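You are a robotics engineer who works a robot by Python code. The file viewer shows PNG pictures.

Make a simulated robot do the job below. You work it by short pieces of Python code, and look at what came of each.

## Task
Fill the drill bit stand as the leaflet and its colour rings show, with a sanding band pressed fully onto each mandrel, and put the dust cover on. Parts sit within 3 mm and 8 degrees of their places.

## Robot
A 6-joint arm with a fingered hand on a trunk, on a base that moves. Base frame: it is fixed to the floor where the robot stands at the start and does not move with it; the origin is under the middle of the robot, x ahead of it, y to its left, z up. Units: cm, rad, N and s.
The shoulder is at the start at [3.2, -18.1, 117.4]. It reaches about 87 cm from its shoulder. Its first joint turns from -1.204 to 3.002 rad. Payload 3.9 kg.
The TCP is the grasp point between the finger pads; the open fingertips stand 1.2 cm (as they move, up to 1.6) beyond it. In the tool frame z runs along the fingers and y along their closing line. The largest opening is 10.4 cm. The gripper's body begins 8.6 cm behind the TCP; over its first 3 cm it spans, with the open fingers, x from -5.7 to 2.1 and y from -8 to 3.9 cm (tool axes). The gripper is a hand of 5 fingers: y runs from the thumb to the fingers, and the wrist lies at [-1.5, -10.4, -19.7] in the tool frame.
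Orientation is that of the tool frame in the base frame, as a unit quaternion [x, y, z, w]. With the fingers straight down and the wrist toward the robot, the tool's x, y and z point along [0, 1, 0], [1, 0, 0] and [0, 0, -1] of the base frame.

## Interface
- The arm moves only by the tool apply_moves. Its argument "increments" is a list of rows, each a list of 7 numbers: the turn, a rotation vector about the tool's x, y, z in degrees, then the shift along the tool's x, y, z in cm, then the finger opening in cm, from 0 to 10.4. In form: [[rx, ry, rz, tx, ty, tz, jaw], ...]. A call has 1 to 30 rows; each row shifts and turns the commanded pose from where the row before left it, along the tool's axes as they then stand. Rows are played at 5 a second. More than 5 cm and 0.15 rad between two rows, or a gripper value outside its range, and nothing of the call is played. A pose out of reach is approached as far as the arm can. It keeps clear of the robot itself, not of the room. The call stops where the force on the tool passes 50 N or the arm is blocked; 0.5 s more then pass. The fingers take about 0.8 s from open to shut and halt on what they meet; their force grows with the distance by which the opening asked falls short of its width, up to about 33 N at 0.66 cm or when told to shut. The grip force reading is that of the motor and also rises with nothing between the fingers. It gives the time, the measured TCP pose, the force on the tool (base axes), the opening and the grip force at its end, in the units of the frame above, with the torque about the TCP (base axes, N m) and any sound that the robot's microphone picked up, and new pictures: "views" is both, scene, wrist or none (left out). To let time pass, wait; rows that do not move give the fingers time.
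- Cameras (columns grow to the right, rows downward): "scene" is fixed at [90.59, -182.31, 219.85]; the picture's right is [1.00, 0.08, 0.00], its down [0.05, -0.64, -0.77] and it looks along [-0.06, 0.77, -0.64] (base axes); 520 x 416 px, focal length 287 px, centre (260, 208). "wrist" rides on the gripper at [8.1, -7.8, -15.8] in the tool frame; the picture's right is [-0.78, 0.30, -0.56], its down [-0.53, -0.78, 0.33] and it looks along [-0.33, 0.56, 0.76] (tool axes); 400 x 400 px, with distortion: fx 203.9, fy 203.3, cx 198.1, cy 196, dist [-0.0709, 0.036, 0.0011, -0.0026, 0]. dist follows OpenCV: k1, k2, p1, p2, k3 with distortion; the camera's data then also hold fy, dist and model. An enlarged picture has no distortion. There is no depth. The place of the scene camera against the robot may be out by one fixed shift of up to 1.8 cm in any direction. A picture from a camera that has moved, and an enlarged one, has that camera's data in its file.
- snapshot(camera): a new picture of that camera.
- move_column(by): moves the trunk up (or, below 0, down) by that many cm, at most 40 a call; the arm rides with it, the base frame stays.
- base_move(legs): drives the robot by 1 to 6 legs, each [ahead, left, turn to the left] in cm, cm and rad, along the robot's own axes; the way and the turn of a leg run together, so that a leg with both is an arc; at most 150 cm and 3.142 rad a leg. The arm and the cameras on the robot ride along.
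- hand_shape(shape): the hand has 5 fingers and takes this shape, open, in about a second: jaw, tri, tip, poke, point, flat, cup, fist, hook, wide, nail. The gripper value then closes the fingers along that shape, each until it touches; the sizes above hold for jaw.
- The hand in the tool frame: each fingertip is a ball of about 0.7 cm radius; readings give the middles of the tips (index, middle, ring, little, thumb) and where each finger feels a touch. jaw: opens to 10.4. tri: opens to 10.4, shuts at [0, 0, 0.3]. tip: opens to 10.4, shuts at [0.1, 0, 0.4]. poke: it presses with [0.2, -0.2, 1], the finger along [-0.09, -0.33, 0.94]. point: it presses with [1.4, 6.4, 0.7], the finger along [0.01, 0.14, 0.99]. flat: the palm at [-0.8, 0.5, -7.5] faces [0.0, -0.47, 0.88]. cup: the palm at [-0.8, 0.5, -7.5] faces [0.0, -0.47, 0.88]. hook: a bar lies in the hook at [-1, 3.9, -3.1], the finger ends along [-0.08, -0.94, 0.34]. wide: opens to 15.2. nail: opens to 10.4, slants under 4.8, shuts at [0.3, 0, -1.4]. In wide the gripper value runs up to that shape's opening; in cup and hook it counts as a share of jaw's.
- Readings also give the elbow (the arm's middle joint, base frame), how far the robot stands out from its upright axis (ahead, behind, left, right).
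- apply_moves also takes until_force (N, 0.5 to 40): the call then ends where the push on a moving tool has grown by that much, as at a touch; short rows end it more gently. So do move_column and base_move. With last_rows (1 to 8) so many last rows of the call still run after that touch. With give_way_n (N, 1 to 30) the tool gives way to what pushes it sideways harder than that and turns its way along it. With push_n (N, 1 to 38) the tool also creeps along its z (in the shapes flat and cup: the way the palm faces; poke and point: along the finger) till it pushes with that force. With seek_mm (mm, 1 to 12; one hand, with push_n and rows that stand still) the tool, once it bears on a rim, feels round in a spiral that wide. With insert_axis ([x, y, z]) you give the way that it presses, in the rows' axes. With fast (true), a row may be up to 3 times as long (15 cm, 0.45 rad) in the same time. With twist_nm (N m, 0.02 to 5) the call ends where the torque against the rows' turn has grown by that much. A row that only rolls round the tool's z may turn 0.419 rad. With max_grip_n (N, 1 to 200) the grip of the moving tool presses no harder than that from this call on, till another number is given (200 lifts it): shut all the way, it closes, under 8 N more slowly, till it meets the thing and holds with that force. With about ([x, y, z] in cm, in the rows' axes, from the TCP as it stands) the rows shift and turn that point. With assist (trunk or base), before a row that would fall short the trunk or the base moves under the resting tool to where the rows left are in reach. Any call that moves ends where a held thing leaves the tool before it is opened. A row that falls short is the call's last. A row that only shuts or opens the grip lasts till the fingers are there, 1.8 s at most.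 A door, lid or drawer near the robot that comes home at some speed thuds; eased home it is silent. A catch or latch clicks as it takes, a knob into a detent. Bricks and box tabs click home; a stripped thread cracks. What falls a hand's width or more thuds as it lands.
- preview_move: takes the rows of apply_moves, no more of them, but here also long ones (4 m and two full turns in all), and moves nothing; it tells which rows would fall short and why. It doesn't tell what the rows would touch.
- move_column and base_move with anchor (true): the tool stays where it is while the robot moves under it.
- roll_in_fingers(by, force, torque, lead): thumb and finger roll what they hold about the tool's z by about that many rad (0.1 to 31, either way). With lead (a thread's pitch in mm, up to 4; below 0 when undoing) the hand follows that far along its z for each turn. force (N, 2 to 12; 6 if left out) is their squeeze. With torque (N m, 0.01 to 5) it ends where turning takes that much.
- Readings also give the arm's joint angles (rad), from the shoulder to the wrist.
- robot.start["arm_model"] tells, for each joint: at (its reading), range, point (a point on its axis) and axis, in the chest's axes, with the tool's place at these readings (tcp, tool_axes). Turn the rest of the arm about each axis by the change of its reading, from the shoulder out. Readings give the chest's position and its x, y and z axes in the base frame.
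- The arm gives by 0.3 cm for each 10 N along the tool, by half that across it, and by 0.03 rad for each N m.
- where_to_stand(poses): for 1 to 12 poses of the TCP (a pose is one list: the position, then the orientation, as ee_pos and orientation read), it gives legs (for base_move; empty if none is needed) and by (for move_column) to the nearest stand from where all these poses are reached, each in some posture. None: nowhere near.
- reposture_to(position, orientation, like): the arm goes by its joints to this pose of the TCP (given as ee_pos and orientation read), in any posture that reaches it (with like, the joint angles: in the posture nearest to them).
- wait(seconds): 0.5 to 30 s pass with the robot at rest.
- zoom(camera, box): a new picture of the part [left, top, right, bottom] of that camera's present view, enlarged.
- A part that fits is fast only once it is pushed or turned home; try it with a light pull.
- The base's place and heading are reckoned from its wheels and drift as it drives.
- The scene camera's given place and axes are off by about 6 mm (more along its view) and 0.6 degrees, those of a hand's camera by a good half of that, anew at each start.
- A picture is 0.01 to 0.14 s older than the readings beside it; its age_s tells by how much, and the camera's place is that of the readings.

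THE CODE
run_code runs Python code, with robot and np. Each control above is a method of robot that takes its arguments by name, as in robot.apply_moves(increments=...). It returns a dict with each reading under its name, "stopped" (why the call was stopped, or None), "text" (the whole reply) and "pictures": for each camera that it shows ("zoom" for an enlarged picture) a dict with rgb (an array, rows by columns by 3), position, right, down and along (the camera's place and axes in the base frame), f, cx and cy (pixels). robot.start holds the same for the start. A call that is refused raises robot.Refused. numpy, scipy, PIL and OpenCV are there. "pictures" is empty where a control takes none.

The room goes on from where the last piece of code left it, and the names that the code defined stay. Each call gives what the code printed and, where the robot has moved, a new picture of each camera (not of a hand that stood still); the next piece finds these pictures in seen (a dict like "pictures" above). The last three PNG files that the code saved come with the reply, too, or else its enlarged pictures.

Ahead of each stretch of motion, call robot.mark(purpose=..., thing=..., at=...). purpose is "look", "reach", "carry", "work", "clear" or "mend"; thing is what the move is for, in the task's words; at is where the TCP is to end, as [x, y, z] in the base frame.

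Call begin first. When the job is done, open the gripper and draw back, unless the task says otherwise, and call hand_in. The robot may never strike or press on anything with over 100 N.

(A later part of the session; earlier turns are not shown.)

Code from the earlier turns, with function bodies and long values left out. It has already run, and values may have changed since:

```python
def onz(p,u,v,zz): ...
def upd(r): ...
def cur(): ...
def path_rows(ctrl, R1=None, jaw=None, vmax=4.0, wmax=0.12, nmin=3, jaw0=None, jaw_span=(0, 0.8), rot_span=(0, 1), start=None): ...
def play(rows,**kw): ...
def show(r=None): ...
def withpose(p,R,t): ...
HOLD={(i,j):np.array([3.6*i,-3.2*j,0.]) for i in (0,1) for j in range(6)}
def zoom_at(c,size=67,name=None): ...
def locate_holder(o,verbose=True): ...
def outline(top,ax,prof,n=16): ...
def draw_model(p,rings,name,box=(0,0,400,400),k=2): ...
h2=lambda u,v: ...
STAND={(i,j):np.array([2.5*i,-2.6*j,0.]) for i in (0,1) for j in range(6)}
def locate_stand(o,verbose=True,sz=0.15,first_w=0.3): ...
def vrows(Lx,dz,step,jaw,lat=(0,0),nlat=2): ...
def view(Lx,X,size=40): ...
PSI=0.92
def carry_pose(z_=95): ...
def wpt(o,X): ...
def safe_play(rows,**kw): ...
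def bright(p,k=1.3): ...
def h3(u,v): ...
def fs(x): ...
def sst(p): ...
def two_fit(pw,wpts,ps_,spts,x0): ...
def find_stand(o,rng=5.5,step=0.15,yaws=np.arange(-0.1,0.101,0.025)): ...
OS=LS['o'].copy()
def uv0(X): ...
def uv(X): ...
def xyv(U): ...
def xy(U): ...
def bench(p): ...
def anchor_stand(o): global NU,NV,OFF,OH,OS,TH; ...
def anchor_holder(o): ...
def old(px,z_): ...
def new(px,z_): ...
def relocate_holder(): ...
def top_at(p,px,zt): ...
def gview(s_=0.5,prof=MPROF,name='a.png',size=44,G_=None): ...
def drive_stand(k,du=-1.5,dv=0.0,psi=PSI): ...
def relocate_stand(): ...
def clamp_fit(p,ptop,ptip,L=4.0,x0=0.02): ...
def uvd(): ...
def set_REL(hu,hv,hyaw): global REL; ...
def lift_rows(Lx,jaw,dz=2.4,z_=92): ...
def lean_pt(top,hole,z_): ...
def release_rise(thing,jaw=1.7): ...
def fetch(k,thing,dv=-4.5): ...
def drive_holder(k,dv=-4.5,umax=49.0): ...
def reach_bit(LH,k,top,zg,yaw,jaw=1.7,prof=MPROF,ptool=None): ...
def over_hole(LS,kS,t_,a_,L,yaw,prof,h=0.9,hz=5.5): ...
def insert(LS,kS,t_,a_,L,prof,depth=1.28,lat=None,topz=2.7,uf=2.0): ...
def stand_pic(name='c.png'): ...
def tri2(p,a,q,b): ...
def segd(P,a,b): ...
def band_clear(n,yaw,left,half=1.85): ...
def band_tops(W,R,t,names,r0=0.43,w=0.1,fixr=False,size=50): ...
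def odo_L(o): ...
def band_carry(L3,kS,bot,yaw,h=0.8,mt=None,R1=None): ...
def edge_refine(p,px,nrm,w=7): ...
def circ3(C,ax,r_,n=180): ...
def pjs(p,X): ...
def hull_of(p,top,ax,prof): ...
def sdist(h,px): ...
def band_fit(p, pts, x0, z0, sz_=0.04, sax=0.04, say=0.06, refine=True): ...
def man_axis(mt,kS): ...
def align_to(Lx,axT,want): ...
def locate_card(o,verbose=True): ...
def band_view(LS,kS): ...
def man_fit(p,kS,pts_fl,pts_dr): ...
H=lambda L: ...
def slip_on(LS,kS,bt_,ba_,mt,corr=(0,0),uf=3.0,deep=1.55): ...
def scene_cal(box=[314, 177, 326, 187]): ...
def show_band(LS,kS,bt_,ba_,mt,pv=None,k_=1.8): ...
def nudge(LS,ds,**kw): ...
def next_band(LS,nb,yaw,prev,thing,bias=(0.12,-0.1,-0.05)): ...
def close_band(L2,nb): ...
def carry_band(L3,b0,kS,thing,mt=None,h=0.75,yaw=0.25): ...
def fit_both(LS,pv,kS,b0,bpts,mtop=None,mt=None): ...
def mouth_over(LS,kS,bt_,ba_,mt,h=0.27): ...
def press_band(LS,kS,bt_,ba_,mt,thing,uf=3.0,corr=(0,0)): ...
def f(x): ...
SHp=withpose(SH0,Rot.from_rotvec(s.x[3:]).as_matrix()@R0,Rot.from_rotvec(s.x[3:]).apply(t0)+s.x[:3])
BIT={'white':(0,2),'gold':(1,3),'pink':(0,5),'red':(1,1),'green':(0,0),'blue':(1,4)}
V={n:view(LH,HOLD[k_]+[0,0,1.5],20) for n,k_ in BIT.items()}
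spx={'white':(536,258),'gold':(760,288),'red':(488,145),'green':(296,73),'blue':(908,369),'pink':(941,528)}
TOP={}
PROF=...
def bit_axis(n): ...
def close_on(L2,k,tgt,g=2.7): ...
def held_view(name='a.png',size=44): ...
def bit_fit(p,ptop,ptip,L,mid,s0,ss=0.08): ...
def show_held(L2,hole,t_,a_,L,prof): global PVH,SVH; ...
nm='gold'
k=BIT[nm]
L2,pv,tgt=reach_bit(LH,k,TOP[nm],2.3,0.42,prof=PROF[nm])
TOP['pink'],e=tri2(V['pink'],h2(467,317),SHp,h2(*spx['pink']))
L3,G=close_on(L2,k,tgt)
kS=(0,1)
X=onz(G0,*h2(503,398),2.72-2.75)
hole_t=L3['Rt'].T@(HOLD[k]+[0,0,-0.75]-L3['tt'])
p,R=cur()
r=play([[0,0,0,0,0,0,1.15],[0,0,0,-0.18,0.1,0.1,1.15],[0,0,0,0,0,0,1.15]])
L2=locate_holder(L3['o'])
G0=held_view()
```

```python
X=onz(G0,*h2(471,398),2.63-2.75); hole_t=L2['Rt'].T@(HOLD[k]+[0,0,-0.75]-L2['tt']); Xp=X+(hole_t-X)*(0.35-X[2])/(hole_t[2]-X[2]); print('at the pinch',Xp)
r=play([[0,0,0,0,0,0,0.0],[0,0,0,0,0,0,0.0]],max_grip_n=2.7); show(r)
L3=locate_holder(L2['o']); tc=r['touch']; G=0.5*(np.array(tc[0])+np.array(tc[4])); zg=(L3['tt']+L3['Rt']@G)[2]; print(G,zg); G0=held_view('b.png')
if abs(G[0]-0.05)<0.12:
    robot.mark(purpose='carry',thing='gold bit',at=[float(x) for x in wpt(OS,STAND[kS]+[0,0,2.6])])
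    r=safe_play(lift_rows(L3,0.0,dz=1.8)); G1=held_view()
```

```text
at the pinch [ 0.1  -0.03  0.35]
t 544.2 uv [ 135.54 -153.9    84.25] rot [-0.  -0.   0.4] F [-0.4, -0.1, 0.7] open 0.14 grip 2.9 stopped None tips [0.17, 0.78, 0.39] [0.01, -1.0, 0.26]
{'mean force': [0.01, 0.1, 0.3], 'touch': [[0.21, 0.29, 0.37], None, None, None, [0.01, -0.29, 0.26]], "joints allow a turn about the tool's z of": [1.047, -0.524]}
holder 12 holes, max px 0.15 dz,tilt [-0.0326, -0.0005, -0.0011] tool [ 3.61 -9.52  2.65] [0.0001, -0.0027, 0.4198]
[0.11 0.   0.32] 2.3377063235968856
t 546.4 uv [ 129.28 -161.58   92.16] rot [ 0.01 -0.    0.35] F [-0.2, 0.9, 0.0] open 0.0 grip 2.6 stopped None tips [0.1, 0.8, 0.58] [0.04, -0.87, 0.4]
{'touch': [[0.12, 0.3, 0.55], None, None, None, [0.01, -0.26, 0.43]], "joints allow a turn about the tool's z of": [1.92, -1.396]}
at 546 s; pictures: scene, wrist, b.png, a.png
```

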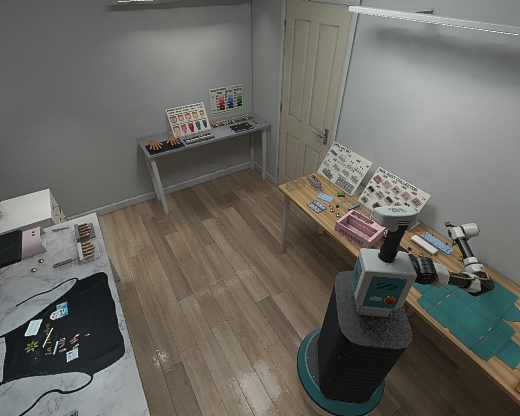

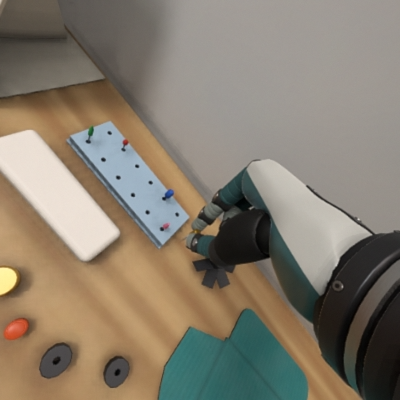

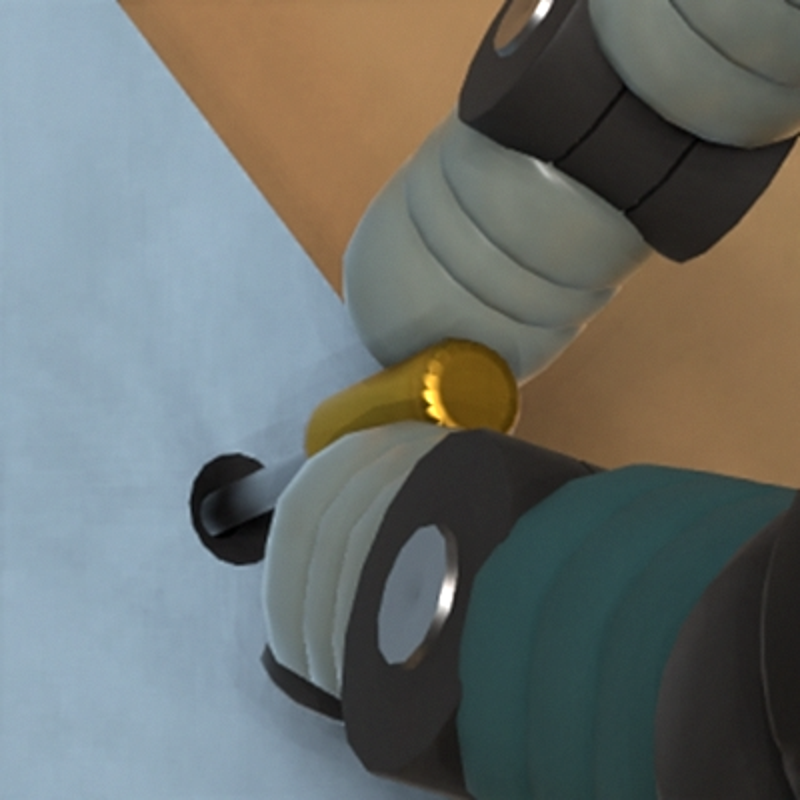

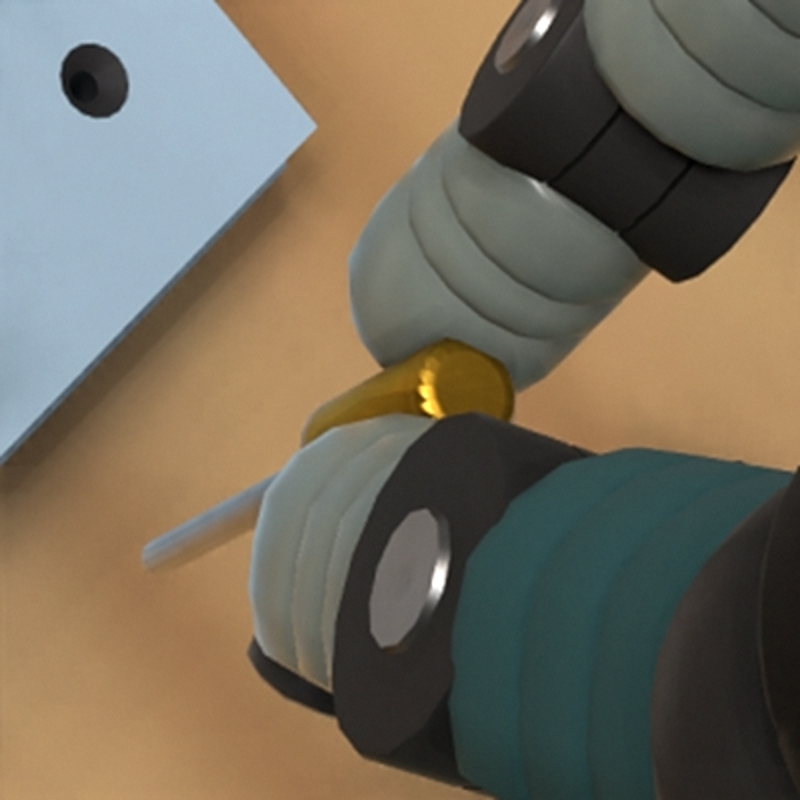

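```python
r=drive_stand(kS,du=-1.0,dv=1.0,psi=PSI-0.01)
LS=relocate_stand(); G2=held_view()
```

```text
t 552.5 uv [109.02 -52.68  92.24] rot [ 0.   -0.    0.33] F [-0.3, 1.7, -0.2] open 0.03 grip 2.3 stopped None tips [0.1, 0.8, 0.58] [0.06, -0.94, 0.25]
{'touch': [[0.13, 0.29, 0.43], None, None, None, [-0.02, -0.31, 0.41]]}
base (array([ 32.12, -50.82]), np.float64(0.868))
stand 11 rings, max px 0.7 dz,tilt [-0.0286, 0.0004, -0.0015] tool [-2.7  -2.54  9.46] [0.0047, -0.0022, 0.6141]
score 0.56 stand moved in odometry by [ 2.16 -0.36] -0.018
base (array([ 29.97, -51.93]), np.float64(0.886))
at 553 s; pictures: scene, wrist, a.png
```

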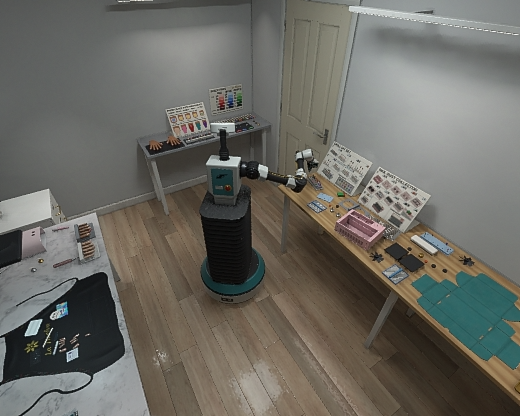

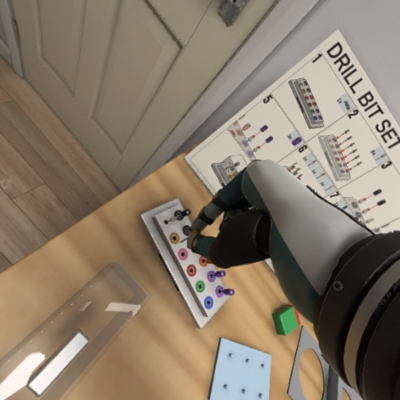

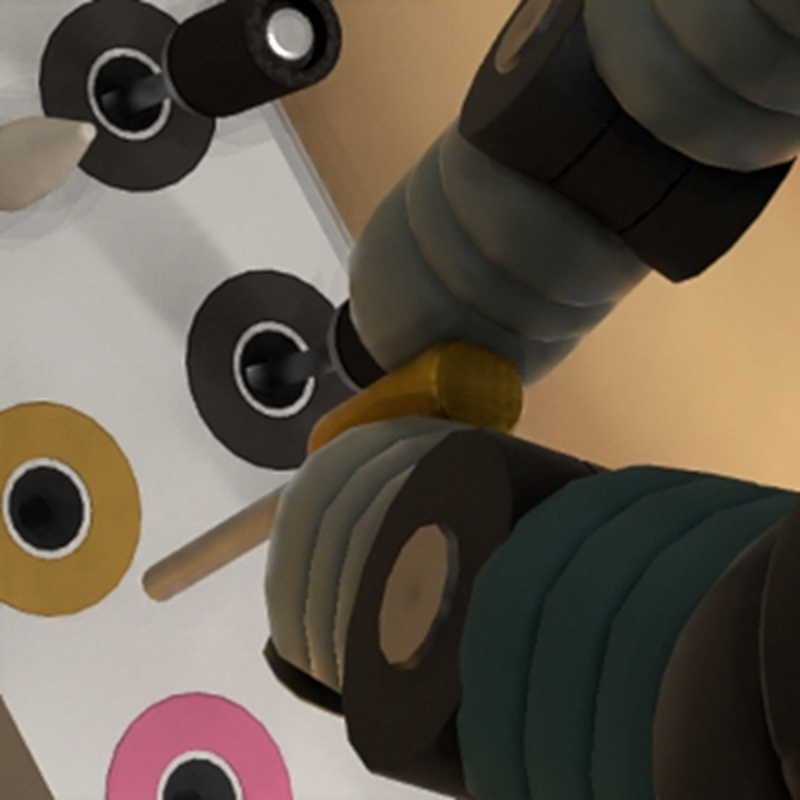

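```python
L=4.02; prof=PROF[nm]+[(L,0.118)]
t_,a_=bit_fit(G2,h2(480,390),h2(157,583),L,(0.06,0.0,0.38),0.45)
print('band (1,0) top',onz(withpose(G2,LS['R'],LS['t']),*h2(290,35),2.72)-STAND[(1,0)])
LS=over_hole(LS,kS,t_,a_,L,0.5,prof,h=0.7)
```

```text
top [ 0.08  0.05 -0.1 ] axis [-0.09 -0.07  0.99] tip [-0.28 -0.22  3.9 ] [-0.   0.1 -0.   0.  -0.2  0.4 -0.3 -0.6  0.4]
band (1,0) top [-0.23 -0.21  2.72]
[[-1.57, -0.27, 5.31], [-0.38, -0.15, 3.81], [-0.04, -0.0, 1.89], [-0.0, 0.0, 0.7]]
t 553.7 uv [109.39 -53.38  87.4 ] rot [ 0.09 -0.06  0.24] F [-0.2, 0.2, 0.6] open 0.0 grip 3.0 stopped None tips [0.1, 0.8, 0.58] [0.06, -0.94, 0.25]
{'touch': [[0.11, 0.27, 0.48], None, None, None, [0.01, -0.29, 0.38]], "joints allow a turn about the tool's z of": [1.745, -1.222]}
stand 9 rings, max px 0.12 dz,tilt [0.0105, -0.0012, -0.0009] tool [ 0.02 -2.79  4.73] [0.1042, -0.0449, 0.5053]
tip [ 0.03 -0.11  0.82] axis [ 0. -0. -1.]
at 554 s; pictures: scene, wrist, a.png, c.png
```

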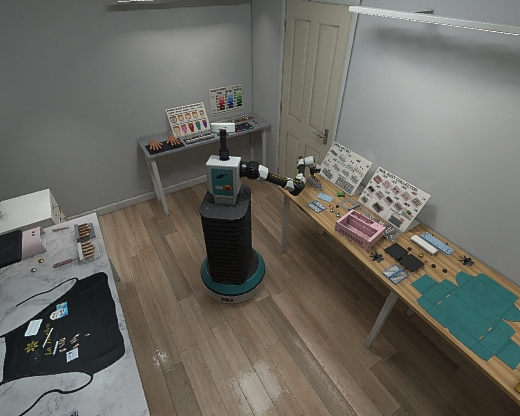

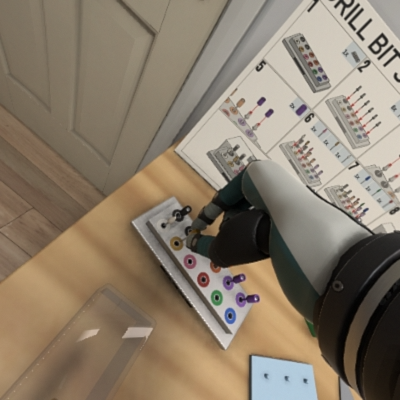

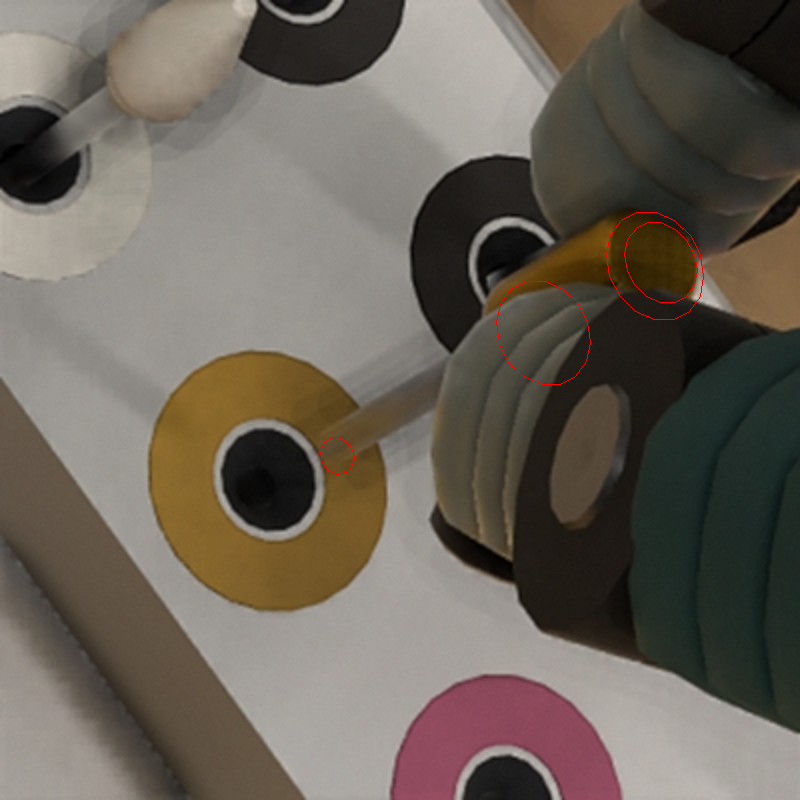

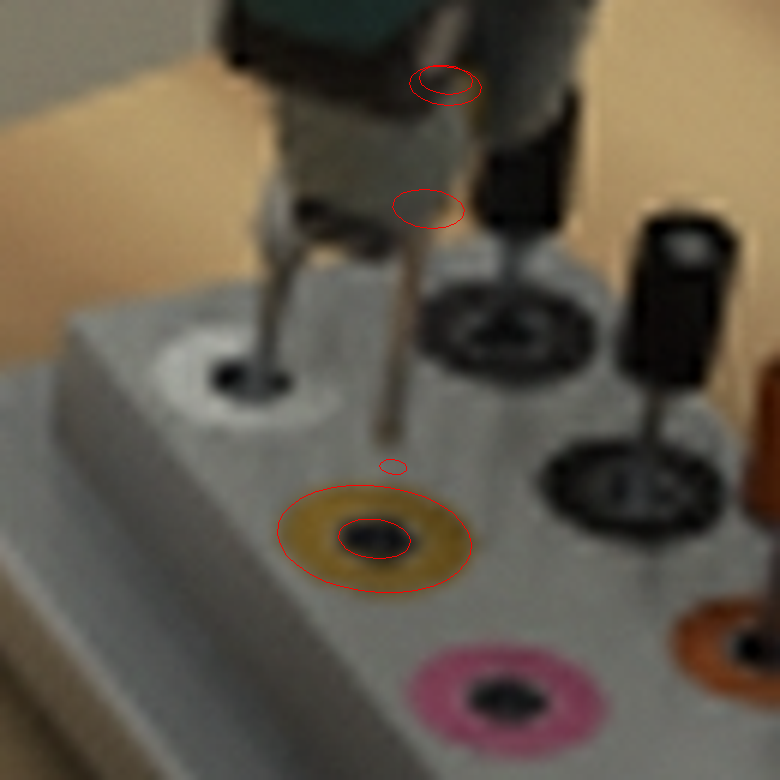

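```python
def tip_tri(wpx,spx_,ring_off=(0,0)):
    s,c=SVH; px=(np.array(spx_,float)-ring_off)/6-0.5+c-65
    X,e=tri2(PVH,h2(*wpx),s,px); print('tip',X-STAND[kS],'gap',round(e,3)); return X
X=tip_tri((334,447),(388,438),(3,2))
print('in tool',LS['Rt'].T@(X-LS['tt']),'model',t_+a_*L)
```

```text
tip [-0.08 -0.03  1.1 ] gap 0.062
in tool [-0.13 -0.26  3.62] model [-0.28 -0.22  3.9 ]
at 554 s; pictures: none, as the robot has not moved
```

```python
tipT=LS['Rt'].T@(X-LS['tt']); a_=(tipT-t_)/np.linalg.norm(tipT-t_); L=np.linalg.norm(tipT-t_); print(L,a_)
LS=insert(LS,kS,t_,a_,L,prof,depth=1.15,lat=(0.05,0.04),topz=2.72)
```

```text
3.740703737772213 [-0.06 -0.08  0.99]
t 555.4 uv [109.47 -53.24  85.3 ] rot [ 0.09 -0.06  0.24] F [-0.2, 0.6, 0.5] open 0.0 grip 3.1 stopped None tips [0.1, 0.8, 0.58] [0.06, -0.94, 0.25]
{'touch': [[-0.02, 0.26, 0.4], None, None, None, [-0.04, -0.33, 0.37]], "joints allow a turn about the tool's z of": [1.745, -1.222]}
stand 9 rings, max px 1.01 dz,tilt [-0.0795, -0.0006, -0.0002] tool [ 0.11 -2.67  2.46] [0.1037, -0.0446, 0.5054]
tip [ 0.01  0.09 -1.17]
at 555 s; pictures: scene, wrist, a.png
```

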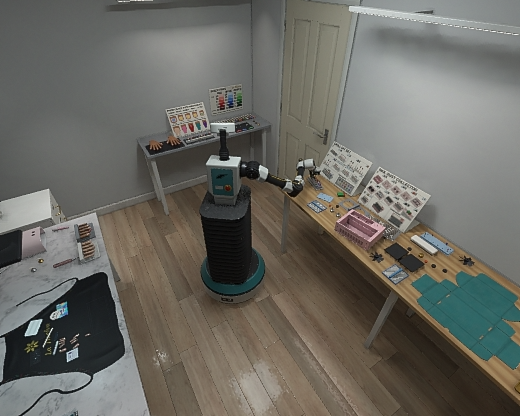

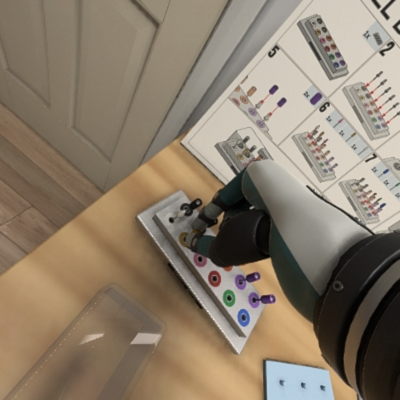

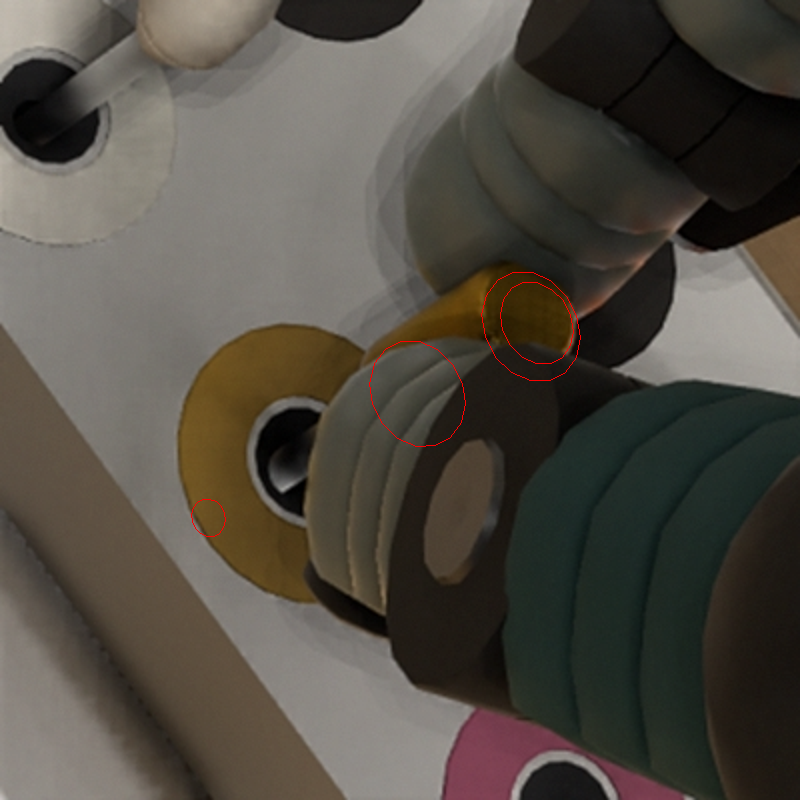

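```python
def release_rise(thing,jaw=1.2,jaw2=1.7):
    g,Rg=carry_pose()
    robot.mark(purpose='clear',thing=thing,at=[float(x) for x in g])
    p,R=cur(); up=[[0,0,0,*map(float,R.inv().apply([0,0,dz])),jaw] for dz in (0.7,1.2)]; p1=p+[0,0,1.9]
    rows=[[0,0,0,0,0,0,jaw]]+up+path_rows([p1+[0,0,3],np.r_[0.5*(p1+g)[:2],g[2]],g],Rg,jaw=jaw2,jaw0=jaw,vmax=3.5,rot_span=(0.1,1),start=(p1,R),jaw_span=(0.2,0.4))
    return safe_play(rows)
r=release_rise('gold bit')
nm='pink'; k=BIT[nm]
LH,pv=fetch(k,'pink bit',dv=-2.5)
draw_model(bright(pv,1.2),outline(TOP[nm],bit_axis(nm),PROF[nm],n=24),'a.png'); stand_pic()
```

```text
t 558.1 uv [106.86 -52.57  94.95] rot [0.01 0.   0.34] F [-0.2, -0.3, -0.5] open 1.59 grip 0.0 stopped None tips [0.07, 1.56, 0.42] [-0.02, -1.72, 0.28]
{"joints allow a turn about the tool's z of": [1.92, -1.396]}
t 566.8 uv [ 126.34 -163.28   94.98] rot [0.01 0.   0.34] F [0.7, 0.1, -0.4] open 1.59 grip 0.1 stopped None tips [0.07, 1.56, 0.42] [-0.02, -1.72, 0.28]
base (array([  49.66, -163.08]), np.float64(0.892))
holder 12 holes, max px 0.14 dz,tilt [-0.0858, 0.0004, 0.0004] tool [ -3.97 -17.05  13.24] [0.0069, 0.0017, 0.3691]
score 7.35 holder moved in odometry by [-1.33 -2.07] -0.008
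base (array([  51.13, -161.63]), np.float64(0.9))
at 567 s; pictures: scene, wrist, a.png, c.png
```

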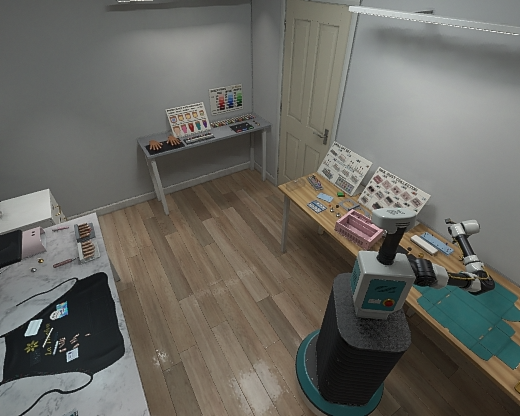

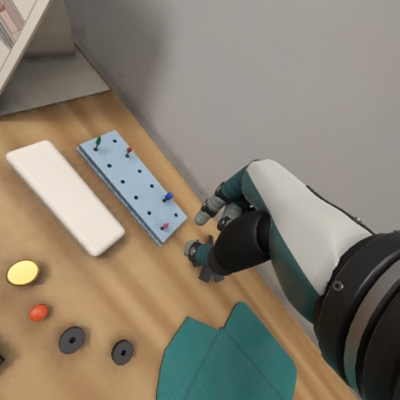

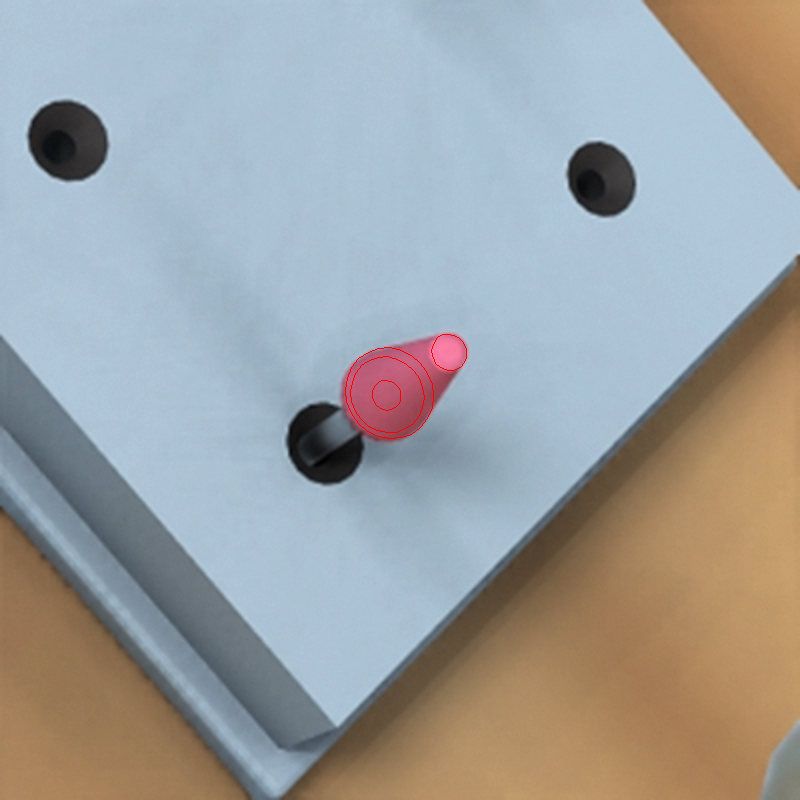

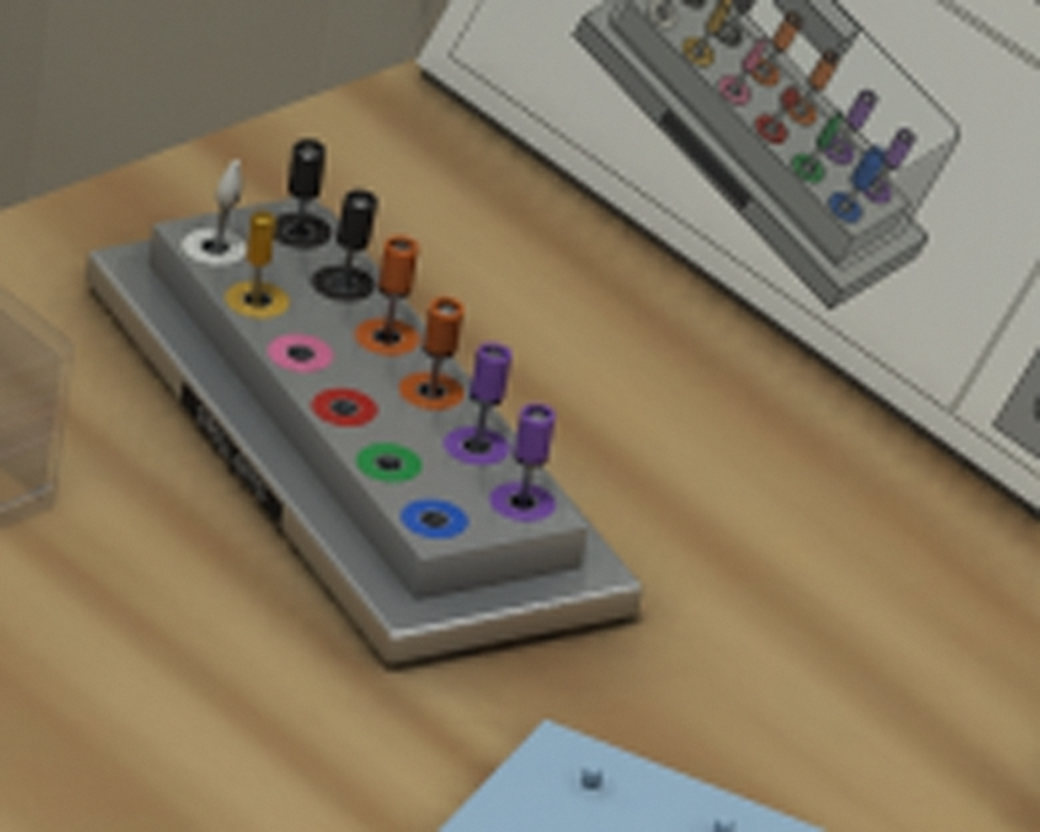

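```python
PROF['pink']=[(0,0.15),(1.33,0.375),(1.42,0.3)]
PIN=np.array([0.08,0,0.35])
L2,pv,tgt=reach_bit(LH,k,TOP[nm],1.87,0.36,prof=PROF[nm])
```

```text
lean [-0.18  0.23  2.85]
t 568.4 uv [ 131.74 -160.26   83.78] rot [-0.   -0.    0.35] F [-0.2, -0.2, 0.6] open 1.59 grip 0.1 stopped None tips [0.07, 1.56, 0.42] [-0.02, -1.72, 0.28]
{"joints allow a turn about the tool's z of": [1.396, -0.873]}
holder 11 holes, max px 0.14 dz,tilt [0.0756, 0.0005, 0.0013] tool [  0.09 -15.95   2.19] [0.0004, 0.0003, 0.3614]
grip point off (tool axes) [ 0.11 -0.17 -0.03]
[0.07, 1.56, 0.42] [-0.02, -1.72, 0.28]
at 568 s; pictures: scene, wrist, a.png
```

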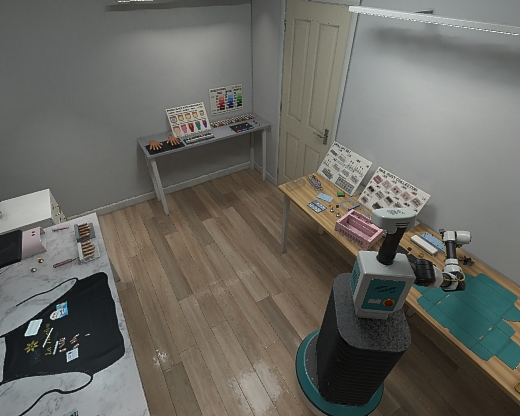

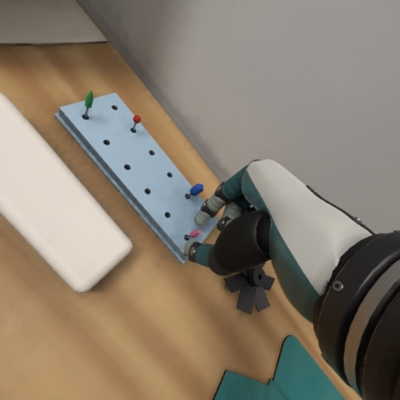

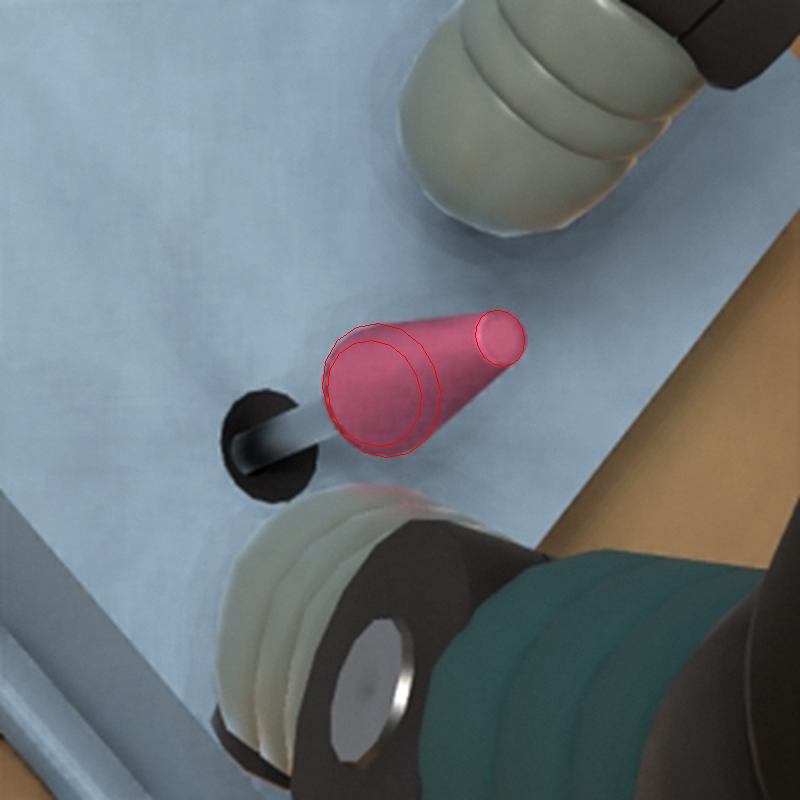

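```python
L3,G=close_on(L2,k,tgt); G0=held_view('b.png'); zg=(L3['tt']+L3['Rt']@G)[2]
kS=(0,2)
if abs(G[0]-0.05)<0.12:
    robot.mark(purpose='carry',thing='pink bit',at=[float(x) for x in wpt(OS,STAND[kS]+[0,0,2.3])])
    r=safe_play(lift_rows(L3,0.0,dz=1.8)); G1=held_view()
```

```text
t 570.8 uv [ 131.49 -160.14   84.05] rot [-0.   -0.    0.35] F [-0.1, 0.9, 0.7] open 0.0 grip 3.1 stopped None tips [0.13, 0.81, 0.52] [0.04, -0.79, 0.26]
{'mean force': [-0.09, 0.27, 0.67], 'touch': [[0.04, 0.32, 0.6], None, None, None, [0.0, -0.1, 0.43]], "joints allow a turn about the tool's z of": [1.396, -0.873]}
holder 11 holes, max px 0.19 dz,tilt [-0.0511, -0.0001, 0.0014] tool [ -0.16 -15.93   2.33] [-0.0004, -0.0013, 0.3619]
hole in tool [-0.12  0.12  2.33] grip [0.02 0.11 0.52] at height 1.8136997407615367
t 572.6 uv [ 128.01 -161.01   91.75] rot [-0.   -0.    0.35] F [0.5, 0.9, -0.4] open 0.0 grip 2.6 stopped None tips [0.13, 0.81, 0.52] [0.04, -0.79, 0.26]
{'touch': [[0.15, 0.32, 0.5], None, None, None, [0.02, -0.25, 0.48]], "joints allow a turn about the tool's z of": [1.92, -1.396]}
at 573 s; pictures: scene, wrist, b.png, a.png
```

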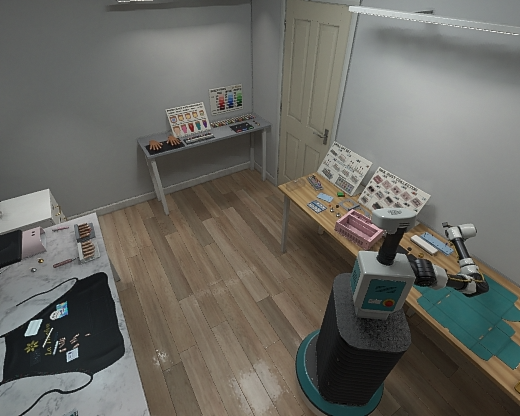

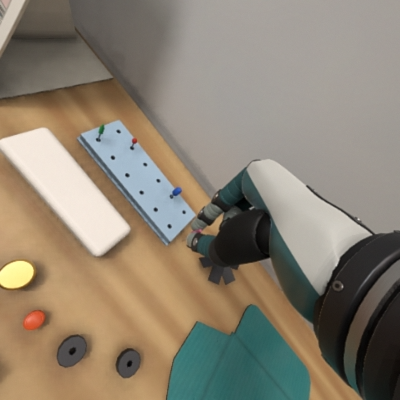

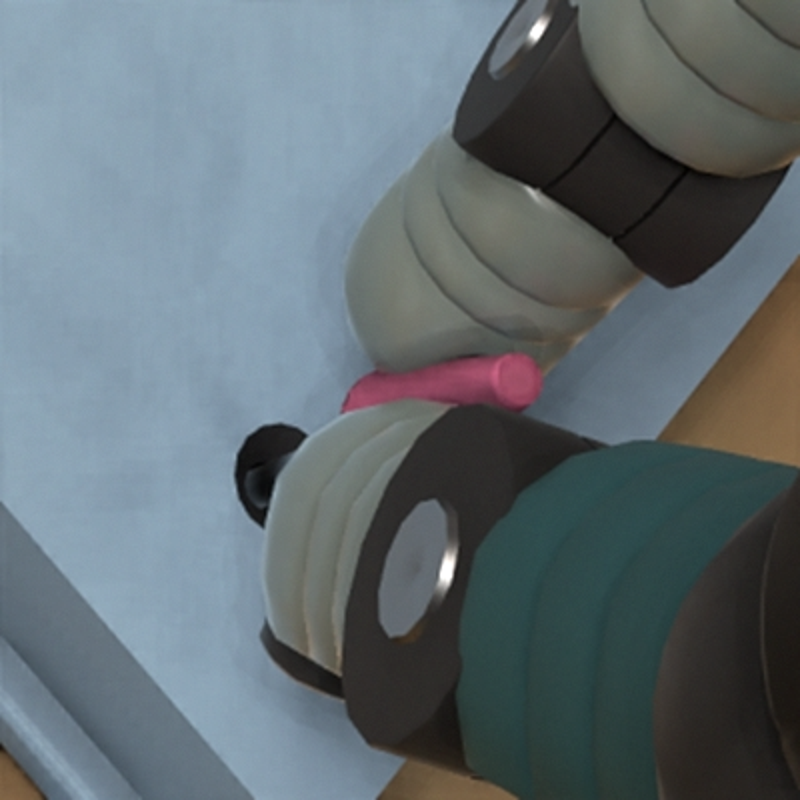

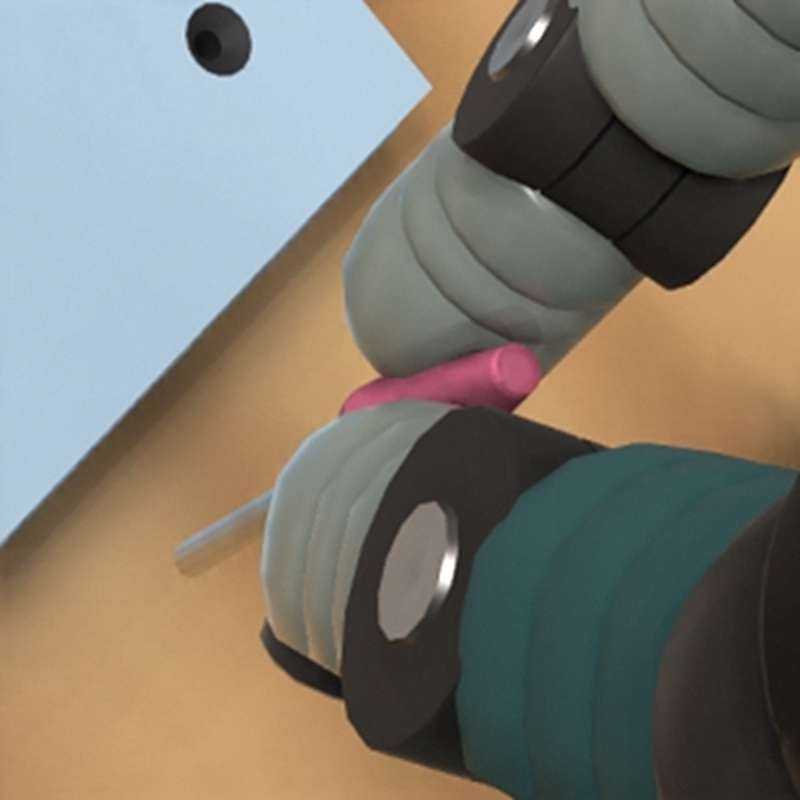

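```python
r=drive_stand(kS,du=-1.0,dv=0.5,psi=PSI-0.01)
LS=relocate_stand(); G2=held_view()
```

```text
t 578.1 uv [110.38 -59.    91.82] rot [0.   0.   0.31] F [0.8, 0.9, 0.0] open 0.0 grip 3.1 stopped None tips [0.13, 0.81, 0.52] [0.04, -0.79, 0.26]
{'touch': [[0.11, 0.28, 0.53], None, None, None, [-0.02, -0.31, 0.55]]}
base (array([ 33.81, -55.98]), np.float64(0.855))
stand 12 rings, max px 0.11 dz,tilt [0.1122, -0.0007, 0.0003] tool [-0.4  -8.72  9.15] [0.0006, -0.004, 0.5887]
score 0.62 stand moved in odometry by [ 3.13 -0.12] -0.018
base (array([ 30.79, -57.29]), np.float64(0.873))
at 578 s; pictures: scene, wrist, a.png
```

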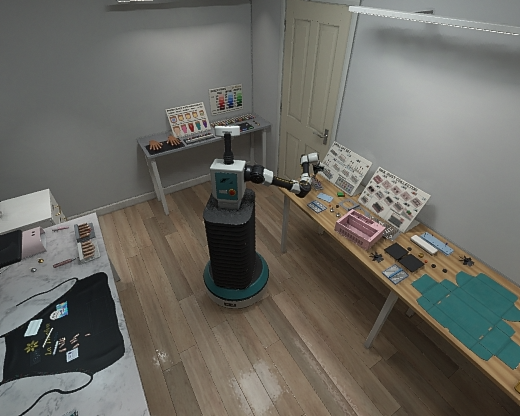

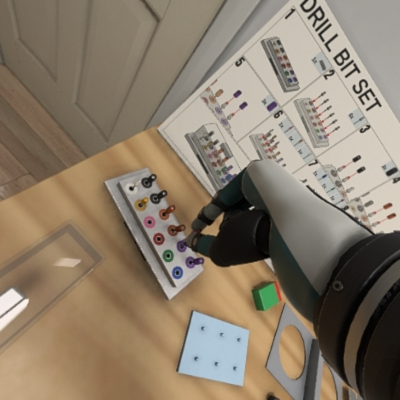

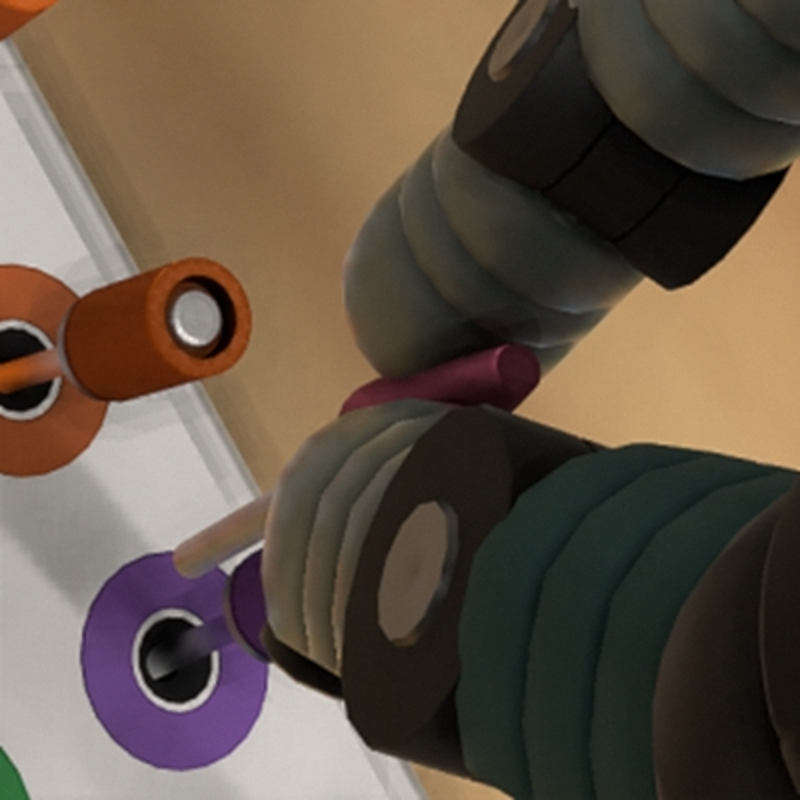

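```python
L=4.05; prof=PROF[nm]+[(L,0.118)]
t_,a_=bit_fit(G2,h2(518,371),h2(189,559),L,(0.05,0.0,0.5),1.03)
pb=withpose(zoom_at((166,215),60),LS['R'],LS['t']); draw_model(bright(pb),[],'b.png')
LS=over_hole(LS,kS,t_,a_,L,0.52,prof,h=0.7)
```

```text
top [ 0.13  0.05 -0.53] axis [-0.09 -0.05  0.99] tip [-0.25 -0.14  3.5 ] [ 0.  -0.  -0.  -0.  -0.1 -0.  -0.2 -0.6  0. ]
[[-0.26, -2.8, 5.51], [-0.1, -1.32, 4.77], [-0.02, -0.33, 3.21], [-0.0, -0.03, 1.65], [0.0, 0.0, 0.7]]
t 579.7 uv [108.36 -55.67  86.73] rot [ 0.1  -0.03  0.26] F [0.2, -0.1, -0.7] open 0.0 grip 3.0 stopped None tips [0.13, 0.81, 0.52] [0.04, -0.79, 0.26]
{'touch': [[0.11, 0.24, 0.47], None, None, None, [-0.04, -0.29, 0.49]], "joints allow a turn about the tool's z of": [1.745, -1.222]}
stand 9 rings, max px 0.23 dz,tilt [0.0527, -0.0004, 0.0005] tool [-0.16 -5.25  4.04] [0.1021, -0.0202, 0.5241]
tip [-0.18  0.03  0.53] axis [ 0. -0. -1.]
at 580 s; pictures: scene, wrist, b.png, a.png, c.png
```

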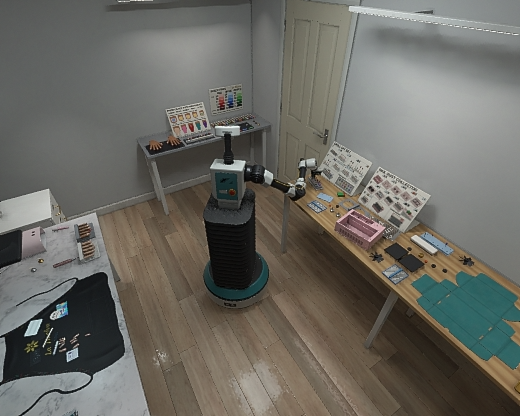

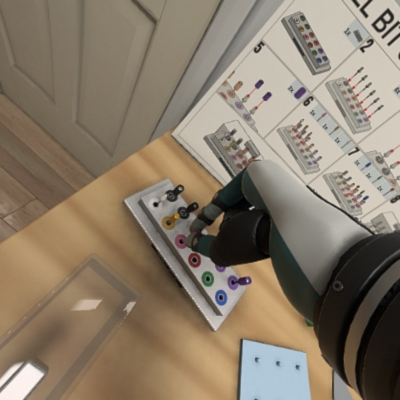

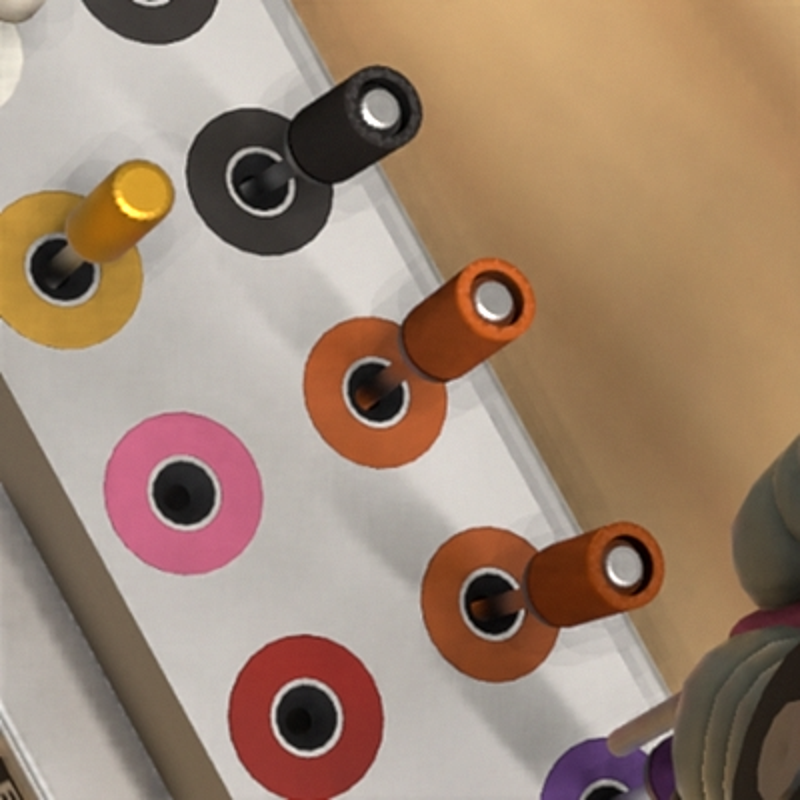

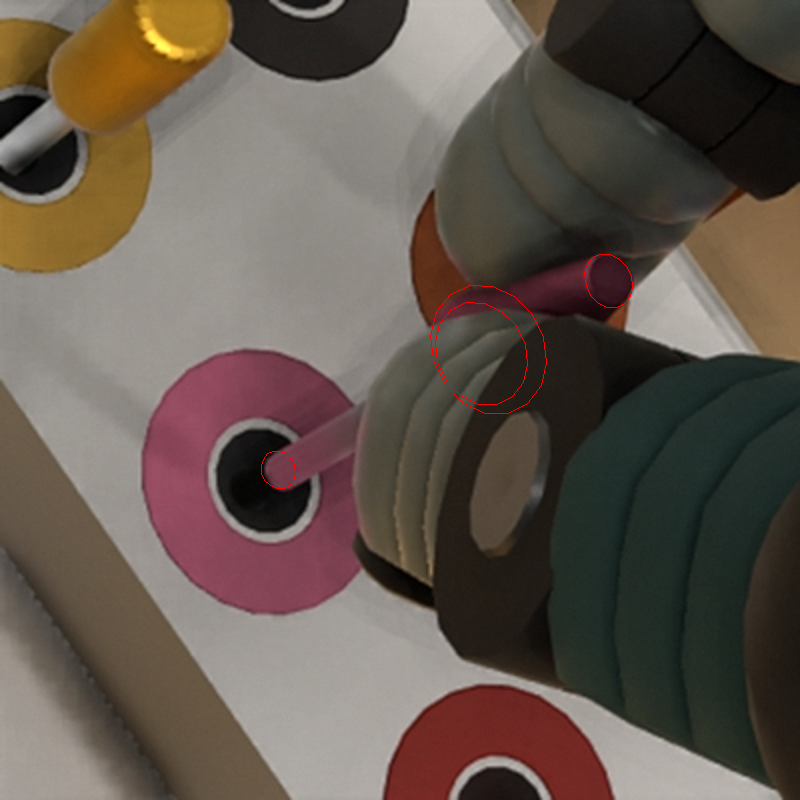

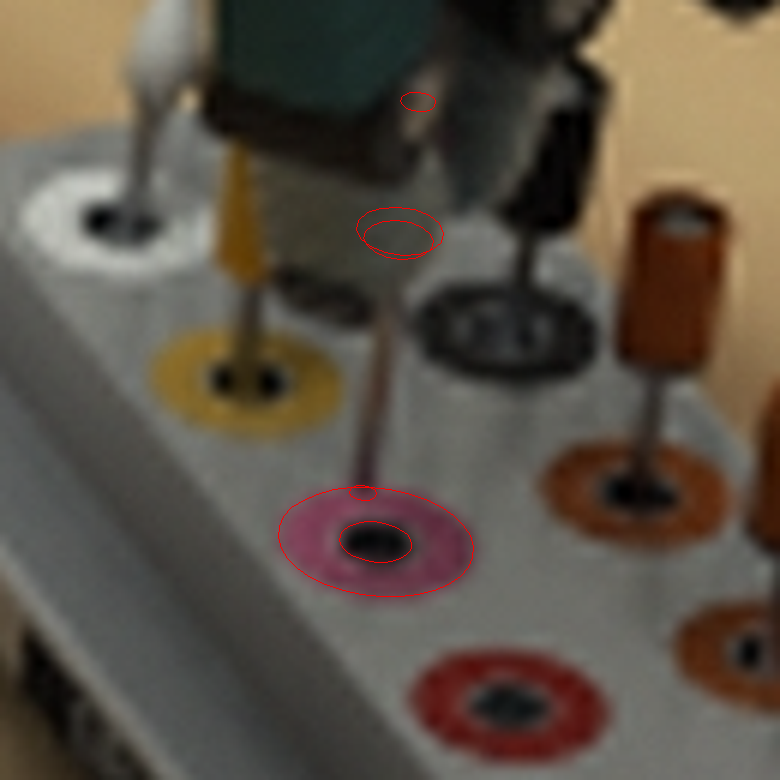

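```python
print({k_:onz(pb,*h2(*px),2.7)-STAND[k_] for k_,px in {(1,1):(380,108),(1,2):(494,300),(1,3):(624,566)}.items()})
def insert(LS,kS,t_,a_,L,prof,depth=1.28,lat=None,topz=2.7,uf=2.0):
    hole=STAND[kS]; d=LS['tt']+LS['Rt']@(t_+a_*L)-hole
    lat=-d[:2] if lat is None else lat
    r=safe_play(vrows(LS,-0.15,0.38,0.0,lat=lat,nlat=1)+vrows(LS,-(d[2]+depth-0.15),0.38,0.0),until_force=uf)
    L2=locate_stand(LS['o']); print('tip',L2['tt']+L2['Rt']@(t_+a_*L)-hole)
    pv=view(L2,hole+[0,0,1.2],44); draw_model(bright(pv),outline(hole+[0,0,topz],np.array([0,0,-1.]),prof),'a.png')
    return L2
LS=insert(LS,kS,t_,a_,L,prof,depth=1.1,lat=(0.15,-0.02),topz=2.82)
```

```text
{(1, 1): array([ 0.04, -0.19,  2.7 ]), (1, 2): array([0.12, 0.16, 2.7 ]), (1, 3): array([-0.05, -0.2 ,  2.7 ])}
t 581.4 uv [108.64 -55.71  85.02] rot [ 0.09 -0.03  0.26] F [-0.4, -0.4, -0.6] open 0.0 grip 2.9 stopped None tips [0.13, 0.81, 0.52] [0.04, -0.79, 0.26]
{'touch': [[0.09, 0.29, 0.48], None, None, None, [0.03, -0.26, 0.55]], "joints allow a turn about the tool's z of": [1.745, -1.222]}
stand 9 rings, max px 0.39 dz,tilt [0.1023, 0.0004, 0.0006] tool [ 0.13 -5.16  2.38] [0.1022, -0.0202, 0.5245]
tip [ 0.11  0.11 -1.14]
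at 581 s; pictures: scene, wrist, a.png
```

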